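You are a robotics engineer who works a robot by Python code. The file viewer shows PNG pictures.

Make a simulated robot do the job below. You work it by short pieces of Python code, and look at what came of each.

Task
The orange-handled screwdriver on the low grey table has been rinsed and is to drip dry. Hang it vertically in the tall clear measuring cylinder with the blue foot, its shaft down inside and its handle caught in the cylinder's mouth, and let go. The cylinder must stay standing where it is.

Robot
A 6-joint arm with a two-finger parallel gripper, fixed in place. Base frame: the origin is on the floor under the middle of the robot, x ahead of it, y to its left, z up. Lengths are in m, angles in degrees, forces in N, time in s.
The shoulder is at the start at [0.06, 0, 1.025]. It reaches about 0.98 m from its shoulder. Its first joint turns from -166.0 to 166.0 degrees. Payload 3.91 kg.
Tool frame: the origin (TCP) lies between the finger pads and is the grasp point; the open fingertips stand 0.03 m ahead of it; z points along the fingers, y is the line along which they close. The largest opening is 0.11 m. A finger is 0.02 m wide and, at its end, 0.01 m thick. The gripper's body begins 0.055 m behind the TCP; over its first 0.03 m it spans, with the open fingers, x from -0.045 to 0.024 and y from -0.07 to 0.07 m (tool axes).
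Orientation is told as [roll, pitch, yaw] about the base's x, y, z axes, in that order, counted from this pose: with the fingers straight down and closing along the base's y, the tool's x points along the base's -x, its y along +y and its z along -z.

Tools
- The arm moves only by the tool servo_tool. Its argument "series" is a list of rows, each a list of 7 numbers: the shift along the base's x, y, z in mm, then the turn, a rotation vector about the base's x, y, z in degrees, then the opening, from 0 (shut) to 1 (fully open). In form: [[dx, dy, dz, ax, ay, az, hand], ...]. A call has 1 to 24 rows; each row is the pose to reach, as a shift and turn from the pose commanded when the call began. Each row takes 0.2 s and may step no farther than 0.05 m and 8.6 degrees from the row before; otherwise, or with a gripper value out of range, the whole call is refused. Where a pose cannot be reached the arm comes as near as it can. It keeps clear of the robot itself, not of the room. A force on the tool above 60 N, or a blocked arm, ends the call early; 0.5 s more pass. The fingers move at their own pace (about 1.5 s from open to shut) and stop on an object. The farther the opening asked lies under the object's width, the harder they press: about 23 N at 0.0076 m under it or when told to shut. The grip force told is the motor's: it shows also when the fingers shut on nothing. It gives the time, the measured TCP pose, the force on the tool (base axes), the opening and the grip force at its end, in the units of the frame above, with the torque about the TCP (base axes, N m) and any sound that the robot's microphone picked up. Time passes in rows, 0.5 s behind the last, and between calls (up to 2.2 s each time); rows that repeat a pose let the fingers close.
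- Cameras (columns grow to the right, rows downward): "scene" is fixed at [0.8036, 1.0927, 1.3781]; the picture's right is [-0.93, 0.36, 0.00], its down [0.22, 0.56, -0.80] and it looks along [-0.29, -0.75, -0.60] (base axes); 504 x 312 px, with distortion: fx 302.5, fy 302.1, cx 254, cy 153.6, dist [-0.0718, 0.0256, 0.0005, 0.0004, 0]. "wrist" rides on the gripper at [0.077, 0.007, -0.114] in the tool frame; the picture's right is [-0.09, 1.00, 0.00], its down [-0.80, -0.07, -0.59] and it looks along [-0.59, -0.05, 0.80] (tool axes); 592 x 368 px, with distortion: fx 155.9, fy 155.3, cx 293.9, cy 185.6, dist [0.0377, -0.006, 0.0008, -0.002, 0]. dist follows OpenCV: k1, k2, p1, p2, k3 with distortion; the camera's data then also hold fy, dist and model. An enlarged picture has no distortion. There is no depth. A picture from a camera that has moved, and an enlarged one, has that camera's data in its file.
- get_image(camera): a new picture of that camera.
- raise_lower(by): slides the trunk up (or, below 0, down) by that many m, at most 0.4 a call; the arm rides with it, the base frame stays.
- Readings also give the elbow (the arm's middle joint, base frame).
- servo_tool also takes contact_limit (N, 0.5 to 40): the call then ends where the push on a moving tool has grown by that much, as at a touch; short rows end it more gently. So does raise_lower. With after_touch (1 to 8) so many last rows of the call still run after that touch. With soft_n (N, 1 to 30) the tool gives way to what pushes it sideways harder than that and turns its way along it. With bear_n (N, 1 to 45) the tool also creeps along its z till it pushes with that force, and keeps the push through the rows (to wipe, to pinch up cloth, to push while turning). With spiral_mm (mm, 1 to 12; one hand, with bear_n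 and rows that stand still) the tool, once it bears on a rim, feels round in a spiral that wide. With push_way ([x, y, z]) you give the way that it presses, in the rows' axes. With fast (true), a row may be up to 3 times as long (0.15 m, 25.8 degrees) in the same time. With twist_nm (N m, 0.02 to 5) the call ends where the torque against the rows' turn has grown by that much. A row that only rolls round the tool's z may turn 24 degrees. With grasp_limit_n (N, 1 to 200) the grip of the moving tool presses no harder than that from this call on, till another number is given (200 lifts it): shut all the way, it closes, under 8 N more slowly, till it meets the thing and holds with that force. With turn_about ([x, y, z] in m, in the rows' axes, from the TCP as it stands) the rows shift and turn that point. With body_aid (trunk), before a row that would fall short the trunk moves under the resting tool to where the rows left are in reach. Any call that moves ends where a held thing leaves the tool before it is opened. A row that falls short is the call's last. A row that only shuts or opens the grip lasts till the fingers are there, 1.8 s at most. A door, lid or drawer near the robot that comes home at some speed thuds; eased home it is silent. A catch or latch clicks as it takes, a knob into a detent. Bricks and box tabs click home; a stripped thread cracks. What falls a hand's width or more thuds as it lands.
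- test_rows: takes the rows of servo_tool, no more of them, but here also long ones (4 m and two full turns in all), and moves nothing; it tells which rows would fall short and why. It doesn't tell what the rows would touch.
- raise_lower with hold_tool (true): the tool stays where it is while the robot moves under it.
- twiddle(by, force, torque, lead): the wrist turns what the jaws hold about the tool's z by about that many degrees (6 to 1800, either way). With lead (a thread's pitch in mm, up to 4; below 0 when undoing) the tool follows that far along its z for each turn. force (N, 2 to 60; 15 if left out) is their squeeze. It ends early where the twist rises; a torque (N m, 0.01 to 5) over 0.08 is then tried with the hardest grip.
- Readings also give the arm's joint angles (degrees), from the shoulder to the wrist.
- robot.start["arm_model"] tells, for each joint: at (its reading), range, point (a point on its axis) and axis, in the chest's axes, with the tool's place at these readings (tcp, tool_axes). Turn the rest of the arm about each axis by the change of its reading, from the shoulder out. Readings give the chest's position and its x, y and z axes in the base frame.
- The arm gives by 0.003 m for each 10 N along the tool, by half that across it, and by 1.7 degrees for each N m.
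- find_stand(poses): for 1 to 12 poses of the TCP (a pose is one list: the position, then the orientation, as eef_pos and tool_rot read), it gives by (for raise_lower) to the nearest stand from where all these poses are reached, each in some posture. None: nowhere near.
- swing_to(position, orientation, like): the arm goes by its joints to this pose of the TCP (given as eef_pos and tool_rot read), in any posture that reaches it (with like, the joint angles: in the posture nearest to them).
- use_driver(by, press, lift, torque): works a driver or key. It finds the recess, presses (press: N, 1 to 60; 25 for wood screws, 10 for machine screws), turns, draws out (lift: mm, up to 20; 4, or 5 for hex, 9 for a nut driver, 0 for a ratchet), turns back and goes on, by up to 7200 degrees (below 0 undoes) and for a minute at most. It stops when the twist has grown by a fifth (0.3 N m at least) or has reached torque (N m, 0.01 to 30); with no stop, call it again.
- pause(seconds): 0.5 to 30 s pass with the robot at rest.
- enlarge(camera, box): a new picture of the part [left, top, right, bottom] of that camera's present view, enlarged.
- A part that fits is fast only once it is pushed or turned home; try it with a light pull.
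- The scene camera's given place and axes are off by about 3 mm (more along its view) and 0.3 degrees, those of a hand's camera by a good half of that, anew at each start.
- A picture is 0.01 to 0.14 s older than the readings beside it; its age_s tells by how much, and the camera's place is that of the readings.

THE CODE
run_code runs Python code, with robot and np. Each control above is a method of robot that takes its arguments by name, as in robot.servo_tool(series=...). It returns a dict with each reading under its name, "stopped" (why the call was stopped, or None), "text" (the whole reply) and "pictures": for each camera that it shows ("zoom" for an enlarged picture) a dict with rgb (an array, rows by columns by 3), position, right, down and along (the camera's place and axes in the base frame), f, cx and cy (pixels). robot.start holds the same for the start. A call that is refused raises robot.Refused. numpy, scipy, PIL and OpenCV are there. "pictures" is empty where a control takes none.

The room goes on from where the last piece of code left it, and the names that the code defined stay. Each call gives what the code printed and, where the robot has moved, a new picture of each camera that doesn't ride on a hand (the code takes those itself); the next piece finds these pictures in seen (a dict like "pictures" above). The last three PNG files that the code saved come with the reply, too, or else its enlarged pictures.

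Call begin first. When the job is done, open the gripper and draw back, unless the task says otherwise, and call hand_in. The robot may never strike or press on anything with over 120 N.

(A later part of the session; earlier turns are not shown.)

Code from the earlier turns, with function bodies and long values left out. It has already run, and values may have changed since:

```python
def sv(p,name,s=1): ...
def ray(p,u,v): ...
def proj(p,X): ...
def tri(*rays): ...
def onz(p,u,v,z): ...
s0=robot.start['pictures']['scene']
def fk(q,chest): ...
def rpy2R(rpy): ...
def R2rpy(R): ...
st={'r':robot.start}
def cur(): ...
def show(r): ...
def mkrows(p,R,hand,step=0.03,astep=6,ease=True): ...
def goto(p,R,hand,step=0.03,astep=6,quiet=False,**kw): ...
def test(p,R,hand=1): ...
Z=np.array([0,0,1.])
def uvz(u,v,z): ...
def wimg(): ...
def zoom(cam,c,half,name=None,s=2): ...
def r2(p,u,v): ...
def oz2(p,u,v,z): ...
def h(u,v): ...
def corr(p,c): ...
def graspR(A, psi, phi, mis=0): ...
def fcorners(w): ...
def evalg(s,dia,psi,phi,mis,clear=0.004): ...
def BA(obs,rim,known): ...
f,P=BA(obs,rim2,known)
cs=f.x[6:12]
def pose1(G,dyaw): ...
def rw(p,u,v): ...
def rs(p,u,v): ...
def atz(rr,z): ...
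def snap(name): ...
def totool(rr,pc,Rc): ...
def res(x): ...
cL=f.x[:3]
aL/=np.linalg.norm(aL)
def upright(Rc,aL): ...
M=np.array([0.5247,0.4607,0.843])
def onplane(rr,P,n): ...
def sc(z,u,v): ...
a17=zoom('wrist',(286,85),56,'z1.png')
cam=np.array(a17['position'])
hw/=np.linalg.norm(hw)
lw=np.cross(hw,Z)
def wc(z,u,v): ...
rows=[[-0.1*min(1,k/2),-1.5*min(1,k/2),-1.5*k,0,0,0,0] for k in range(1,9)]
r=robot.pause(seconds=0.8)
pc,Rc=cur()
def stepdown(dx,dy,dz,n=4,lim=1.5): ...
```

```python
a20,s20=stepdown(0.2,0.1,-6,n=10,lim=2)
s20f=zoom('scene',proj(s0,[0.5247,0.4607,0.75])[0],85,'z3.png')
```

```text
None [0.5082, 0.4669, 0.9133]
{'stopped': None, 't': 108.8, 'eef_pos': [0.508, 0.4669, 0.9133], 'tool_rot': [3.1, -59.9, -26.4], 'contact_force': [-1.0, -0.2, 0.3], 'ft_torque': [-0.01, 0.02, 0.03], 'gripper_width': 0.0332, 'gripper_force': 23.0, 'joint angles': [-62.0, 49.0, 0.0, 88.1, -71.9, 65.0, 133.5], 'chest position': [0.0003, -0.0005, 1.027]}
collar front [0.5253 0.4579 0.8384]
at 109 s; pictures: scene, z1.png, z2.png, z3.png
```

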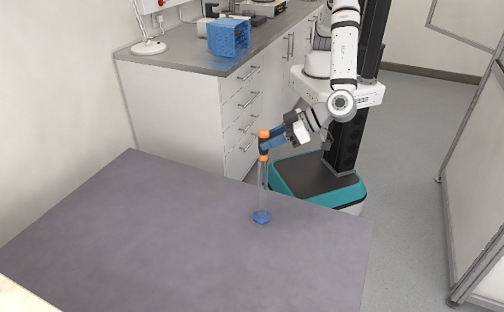

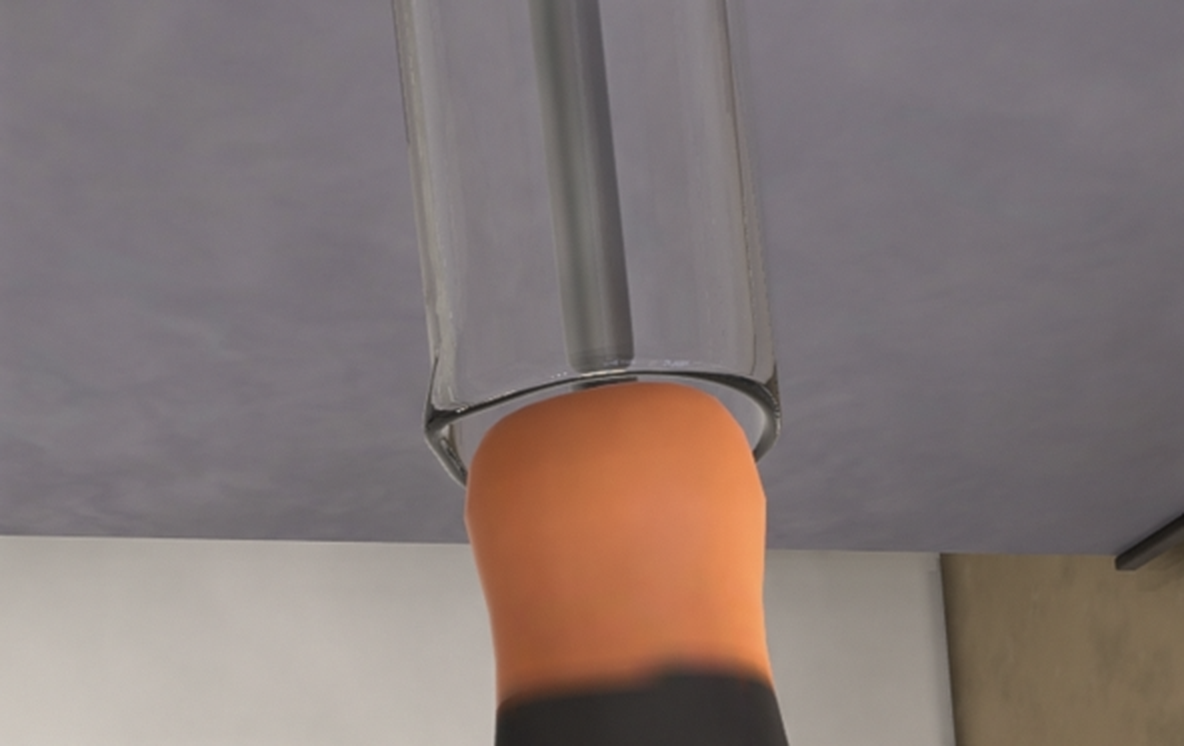

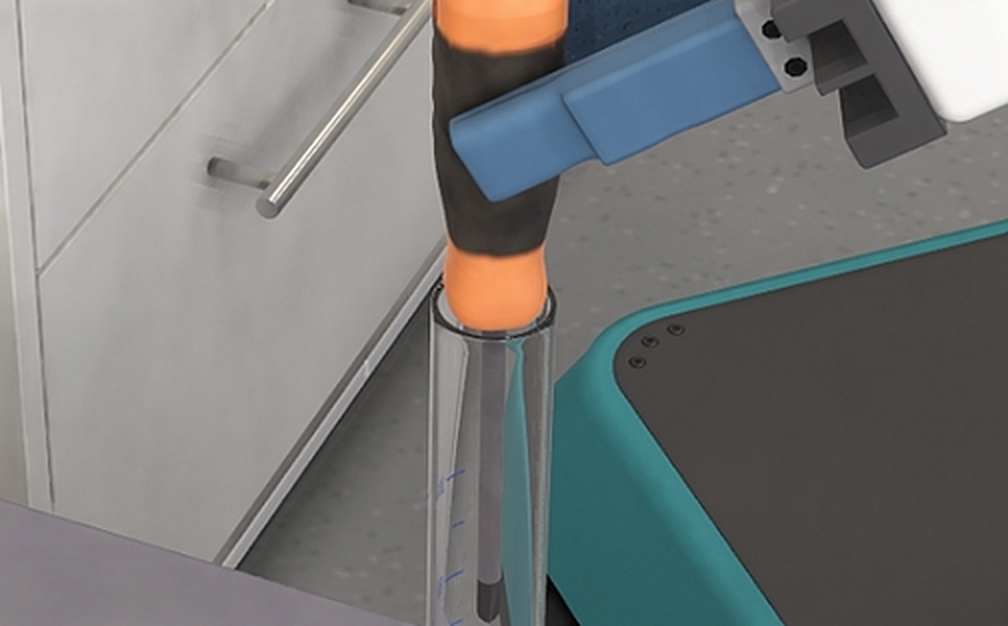

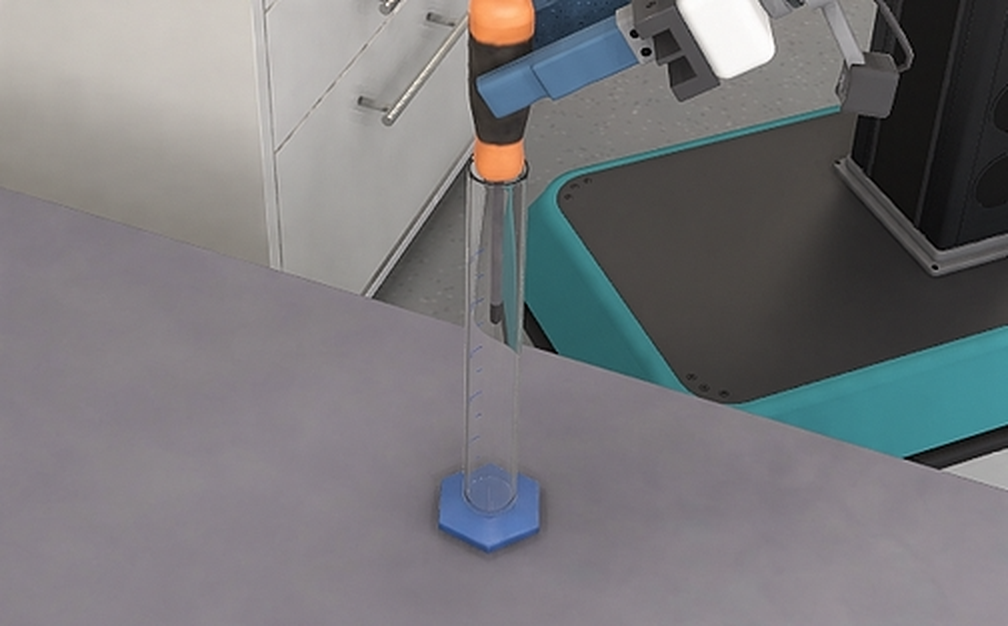

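```python
a21,s21=stepdown(0,0,-5,n=10,lim=2)
```

```text
stopped in row 3: the force on the tool changed by as much as was asked; the commanded pose now lies on the row's line, as far along as the tool got [0.5085, 0.4669, 0.9132]
{'stopped': None, 't': 111.3, 'eef_pos': [0.5086, 0.4668, 0.9132], 'tool_rot': [3.3, -59.9, -26.4], 'contact_force': [-0.4, 0.3, -0.2], 'ft_torque': [-0.02, -0.02, -0.01], 'gripper_width': 0.0332, 'gripper_force': 22.9, 'joint angles': [-61.9, 49.0, 0.0, 88.1, -71.9, 65.0, 133.5], 'chest position': [0.0003, -0.0005, 1.027]}
collar front [0.526  0.458  0.8383]
at 111 s; pictures: scene, z1.png, z2.png
```

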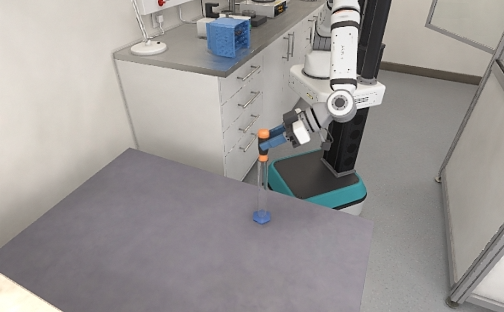

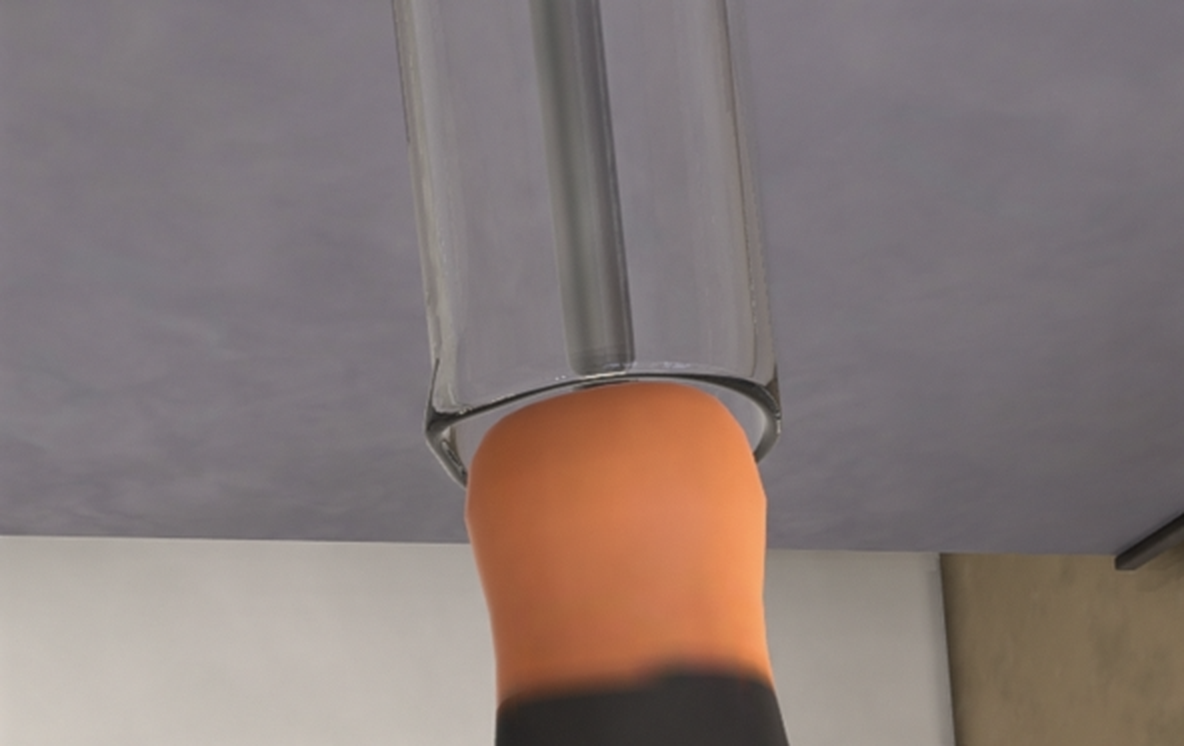

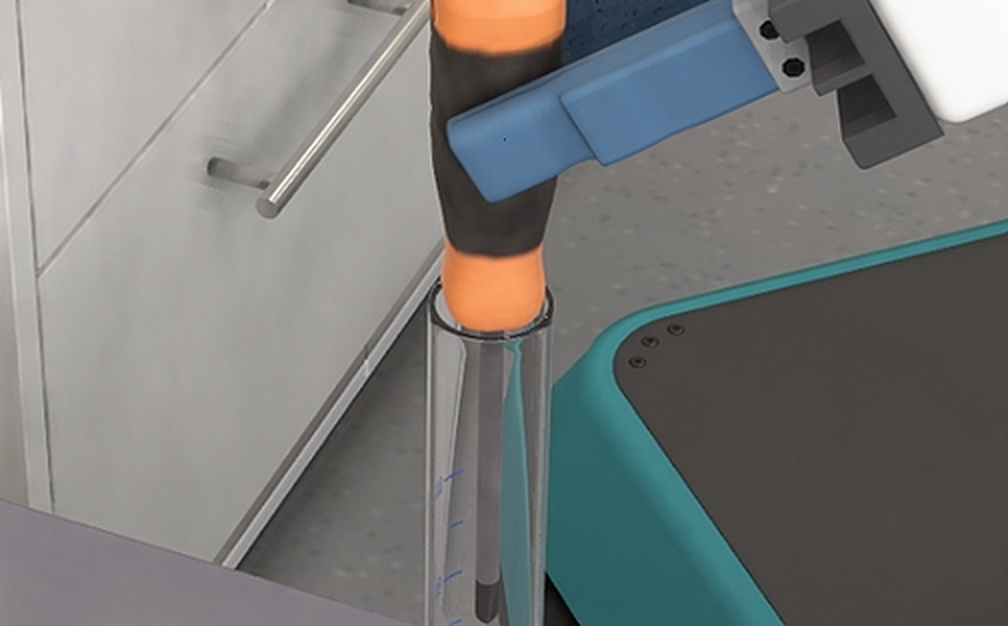

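```python
rows=[[-0.7,0.3,0,0,0,0,0]]*2+[[-0.7,0.3,-0.4*k,0,0,0,0] for k in range(1,4)]+[[-0.7,0.3,-1.2,0,0,0,0]]*6
r=robot.servo_tool(series=rows,contact_limit=5); st['r']=r; show(r)
r=robot.pause(seconds=1.5); st['r']=r; show(r)
a22=zoom('wrist',(286,95),56,'z1.png')
s22=zoom('scene',proj(s0,M+[0,0,0.0])[0],42,'z2.png')
s22f=zoom('scene',proj(s0,[0.5247,0.4607,0.75])[0],85,'z3.png')
```

```text
{'stopped': None, 't': 113.7, 'eef_pos': [0.5079, 0.4675, 0.9126], 'tool_rot': [3.4, -60.0, -26.5], 'contact_force': [1.1, 0.0, 3.0], 'ft_torque': [-0.05, -0.11, -0.02], 'gripper_width': 0.0332, 'gripper_force': 23.5, 'joint angles': [-62.1, 49.0, 0.0, 88.2, -72.1, 65.1, 133.8], 'chest position': [0.0003, -0.0006, 1.027]}
{'stopped': None, 't': 115.2, 'eef_pos': [0.5078, 0.4675, 0.9126], 'tool_rot': [3.4, -60.0, -26.5], 'contact_force': [0.3, -1.5, 3.5], 'ft_torque': [0.0, -0.03, 0.0], 'gripper_width': 0.0332, 'gripper_force': 23.1, 'joint angles': [-62.1, 49.0, 0.0, 88.2, -72.1, 65.1, 133.8], 'chest position': [0.0003, -0.0006, 1.027]}
at 115 s; pictures: scene, z1.png, z2.png, z3.png
```

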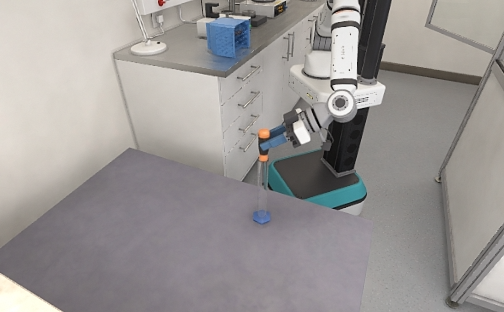

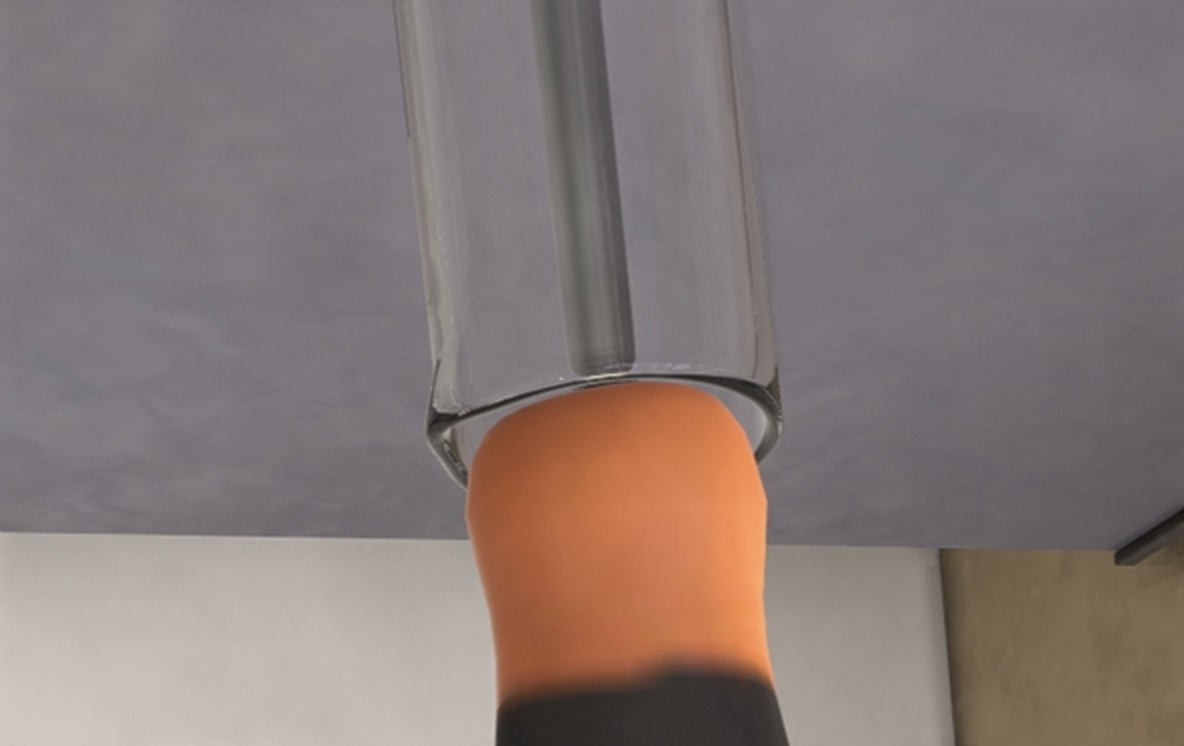

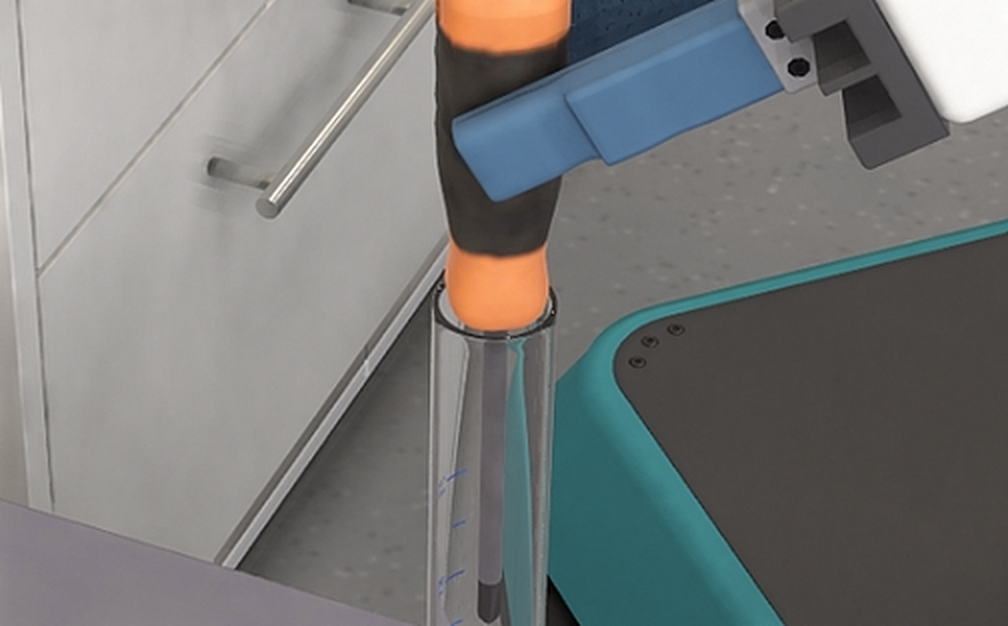

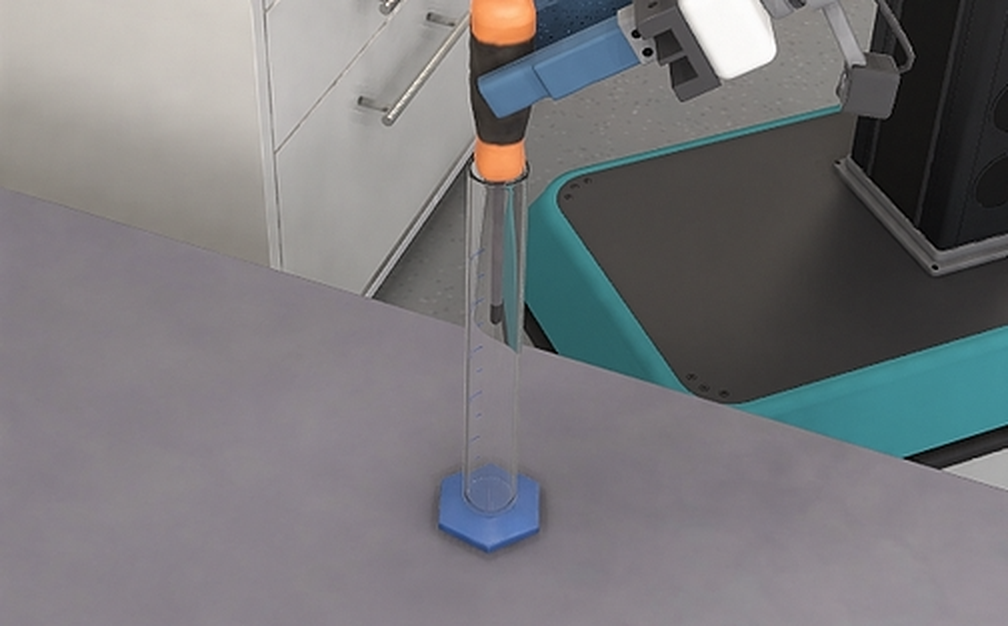

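```python
r=robot.servo_tool(series=[[0,0,0.3,0,0,0,0],[0,0,0.6,0,0,0,0]]+[[0,0,0.6,0,0,0,0]]*3); st['r']=r; show(r)
r=robot.servo_tool(series=[[0,0,0,0,0,0,g] for g in (0.25,0.25,0.285,0.285,0.32,0.32,0.355,0.355,0.39,0.39)]); st['r']=r; print(r['text'])
r=robot.pause(seconds=1.5); st['r']=r
a23=zoom('wrist',(290,125),110,'z1.png')
s23=zoom('scene',proj(s0,[0.5247,0.4607,0.79])[0],100,'z3.png')
```

```text
{'stopped': None, 't': 116.3, 'eef_pos': [0.506, 0.4674, 0.9136], 'tool_rot': [3.4, -60.1, -26.4], 'contact_force': [0.4, 0.3, 1.6], 'ft_torque': [-0.01, -0.04, 0.03], 'gripper_width': 0.0332, 'gripper_force': 23.0, 'joint angles': [-62.2, 49.0, 0.0, 88.2, -71.9, 65.1, 133.7], 'chest position': [0.0003, -0.0006, 1.027]}
t: 118.5
eef_pos: [0.507, 0.4676, 0.913]
tool_rot: [3.2, -59.5, -26.3]
contact_force: [0.3, -0.4, -0.3]
mean force: [0.11, -0.11, 0.58]
ft_torque: [0.01, 0.02, 0.01]
gripper_width: 0.043
gripper_force: 0.0
joint angles: [-62.1, 49.0, 0.0, 88.1, -71.6, 64.9, 133.3]
elbow: [0.2119, 0.2884, 1.2626]
joints allow a turn about the tool's z of: [30.0, -300.0]
trunk travel left (down, up): [-0.452, 0.158]
chest position: [0.0004, -0.0005, 1.027]
chest axes: [[1.0, 0.0, -0.0001], [0.0, 1.0, -0.0001], [0.0001, 0.0001, 1.0]]
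at 120 s; pictures: scene, z1.png, z3.png
```

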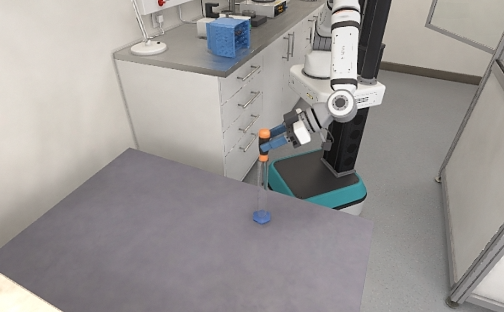

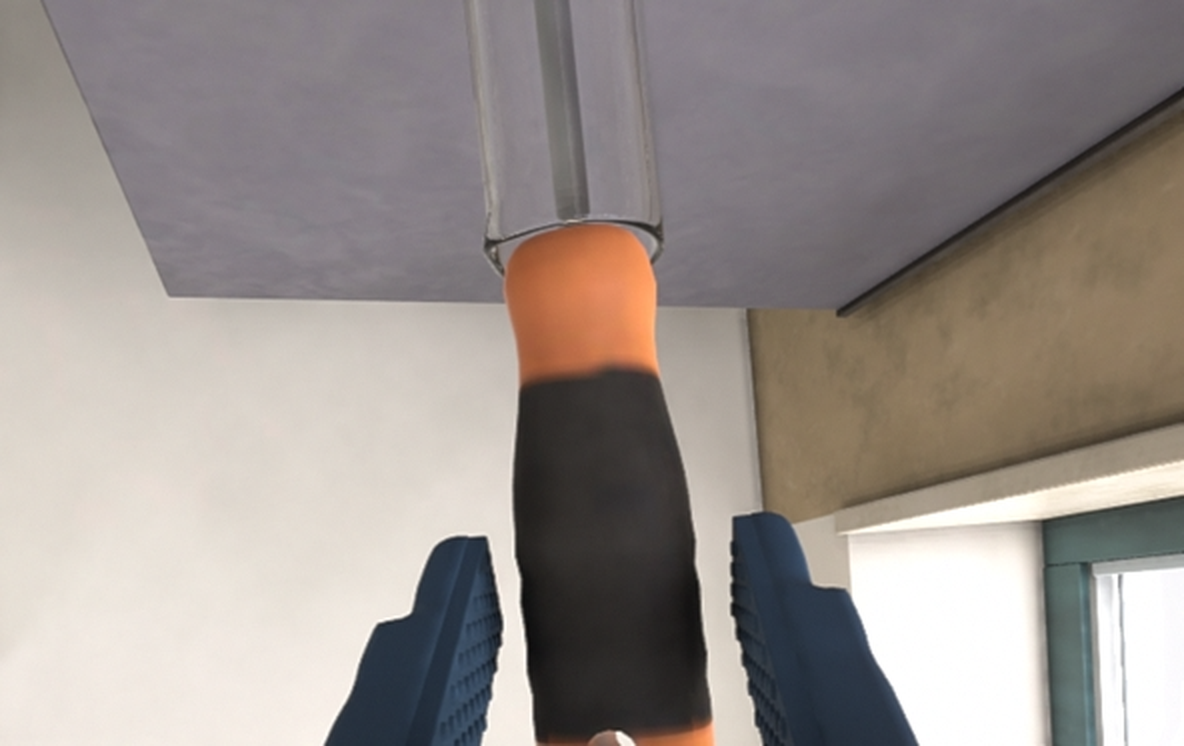

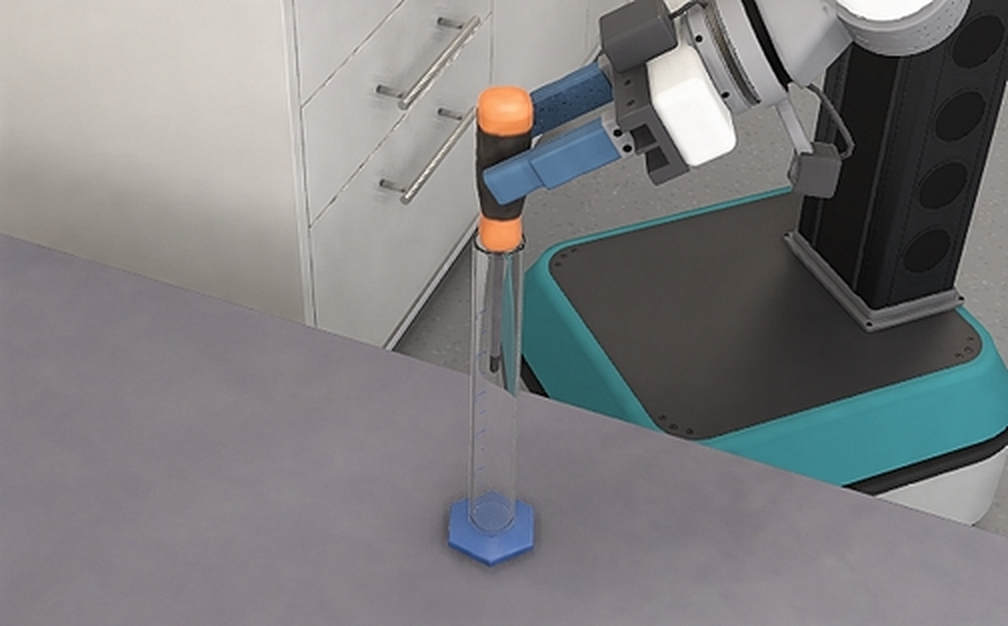

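```python
r=robot.servo_tool(series=[[0,0,0,0,0,0,g] for g in (0.6,1,1)]); st['r']=r
pc,Rc=cur()
goto(pc-Rc[:,2]*0.08,Rc,1,step=0.01)
pc,Rc=cur()
goto(pc-Rc[:,2]*0.07,Rc,1,step=0.015)
e1=zoom('scene',proj(s0,[0.5247,0.4607,0.77])[0],100)
r=robot.pause(seconds=6); st['r']=r; print(r['text'])
we=wimg()
ae=zoom('wrist',proj(we,[0.5247,0.4607,0.85])[0],130,'z1.png')
e2=zoom('scene',proj(s0,[0.5247,0.4607,0.77])[0],100,'z2.png')
e3=zoom('scene',[265,190],60,'z3.png')
print('foot corner before/after',proj(corr(e2,cs),P['hD'])*2)
```

```text
{'stopped': None, 't': 124.1, 'eef_pos': [0.4453, 0.4924, 0.9549], 'tool_rot': [3.2, -59.5, -26.3], 'contact_force': [0.6, 1.0, 0.6], 'ft_torque': [-0.04, -0.01, -0.01], 'gripper_width': 0.1096, 'gripper_force': 0.2, 'joint angles': [-68.4, 44.6, 0.0, 88.6, -66.3, 70.4, 131.2], 'chest position': [0.0004, -0.0006, 1.027]}
{'stopped': None, 't': 125.5, 'eef_pos': [0.3883, 0.5174, 0.9884], 'tool_rot': [3.2, -59.5, -26.3], 'contact_force': [0.6, 1.0, -0.6], 'ft_torque': [0.05, 0.0, -0.02], 'gripper_width': 0.1096, 'gripper_force': 0.1, 'joint angles': [-74.2, 42.3, 0.0, 87.1, -61.9, 76.0, 129.6], 'chest position': [0.0003, -0.0006, 1.027]}
t: 131.5
eef_pos: [0.3887, 0.5174, 0.988]
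tool_rot: [3.2, -59.5, -26.3]
contact_force: [0.5, 0.2, 0.4]
mean force: [-0.04, 0.04, -0.06]
ft_torque: [0.05, -0.03, -0.03]
gripper_width: 0.1096
gripper_force: 0.0
joint angles: [-74.2, 42.4, 0.0, 87.1, -62.0, 76.0, 129.6]
elbow: [0.1422, 0.2846, 1.2961]
trunk travel left (down, up): [-0.452, 0.158]
chest position: [0.0003, -0.0005, 1.027]
chest axes: [[1.0, 0.0, 0.0], [0.0, 1.0, -0.0001], [0.0, 0.0001, 1.0]]
foot corner before/after [[488.8762 536.8384]]
at 131 s; pictures: scene, z1.png, z2.png, z3.png
```

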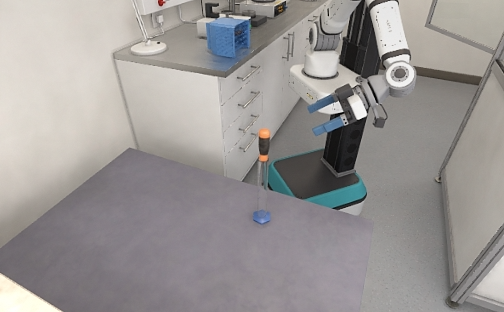

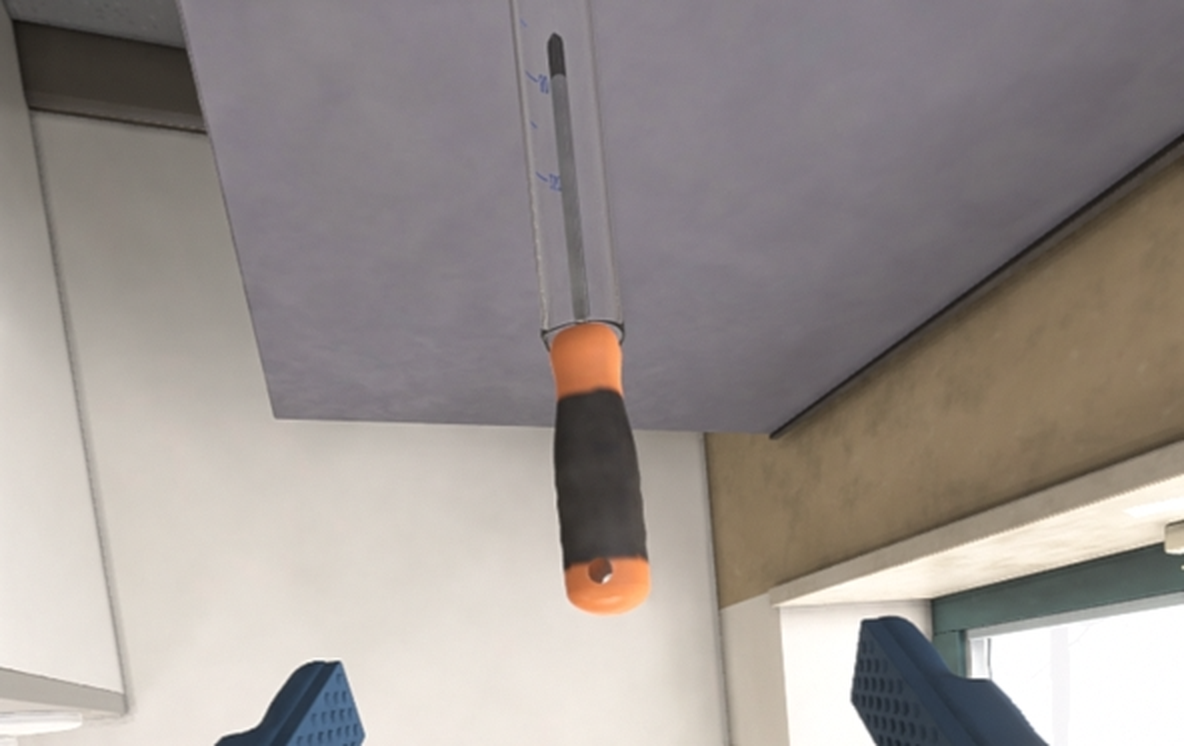

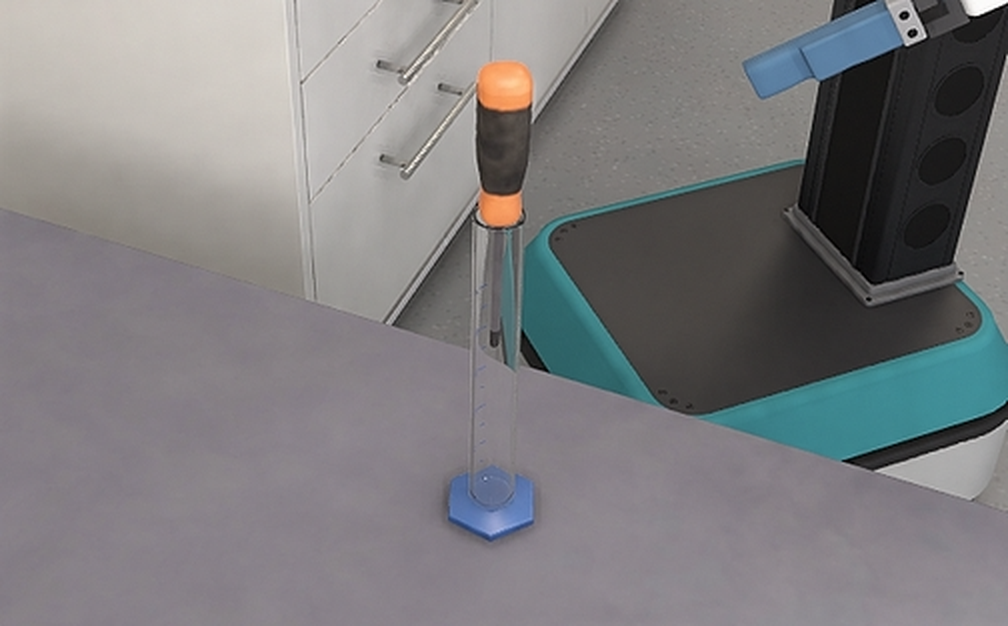

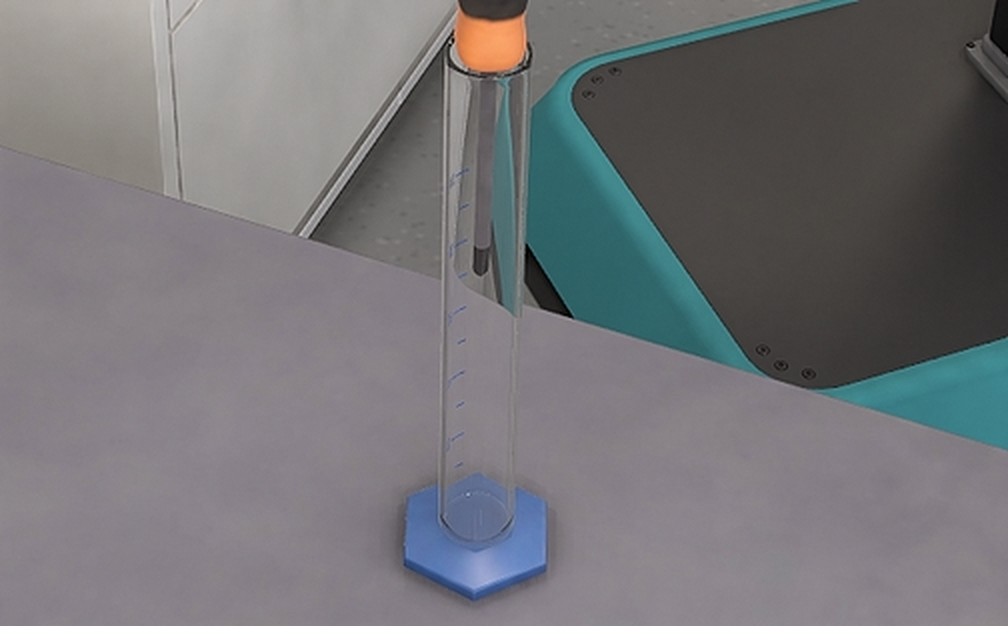

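Request:
hand_in()

```text
Handed in.
```

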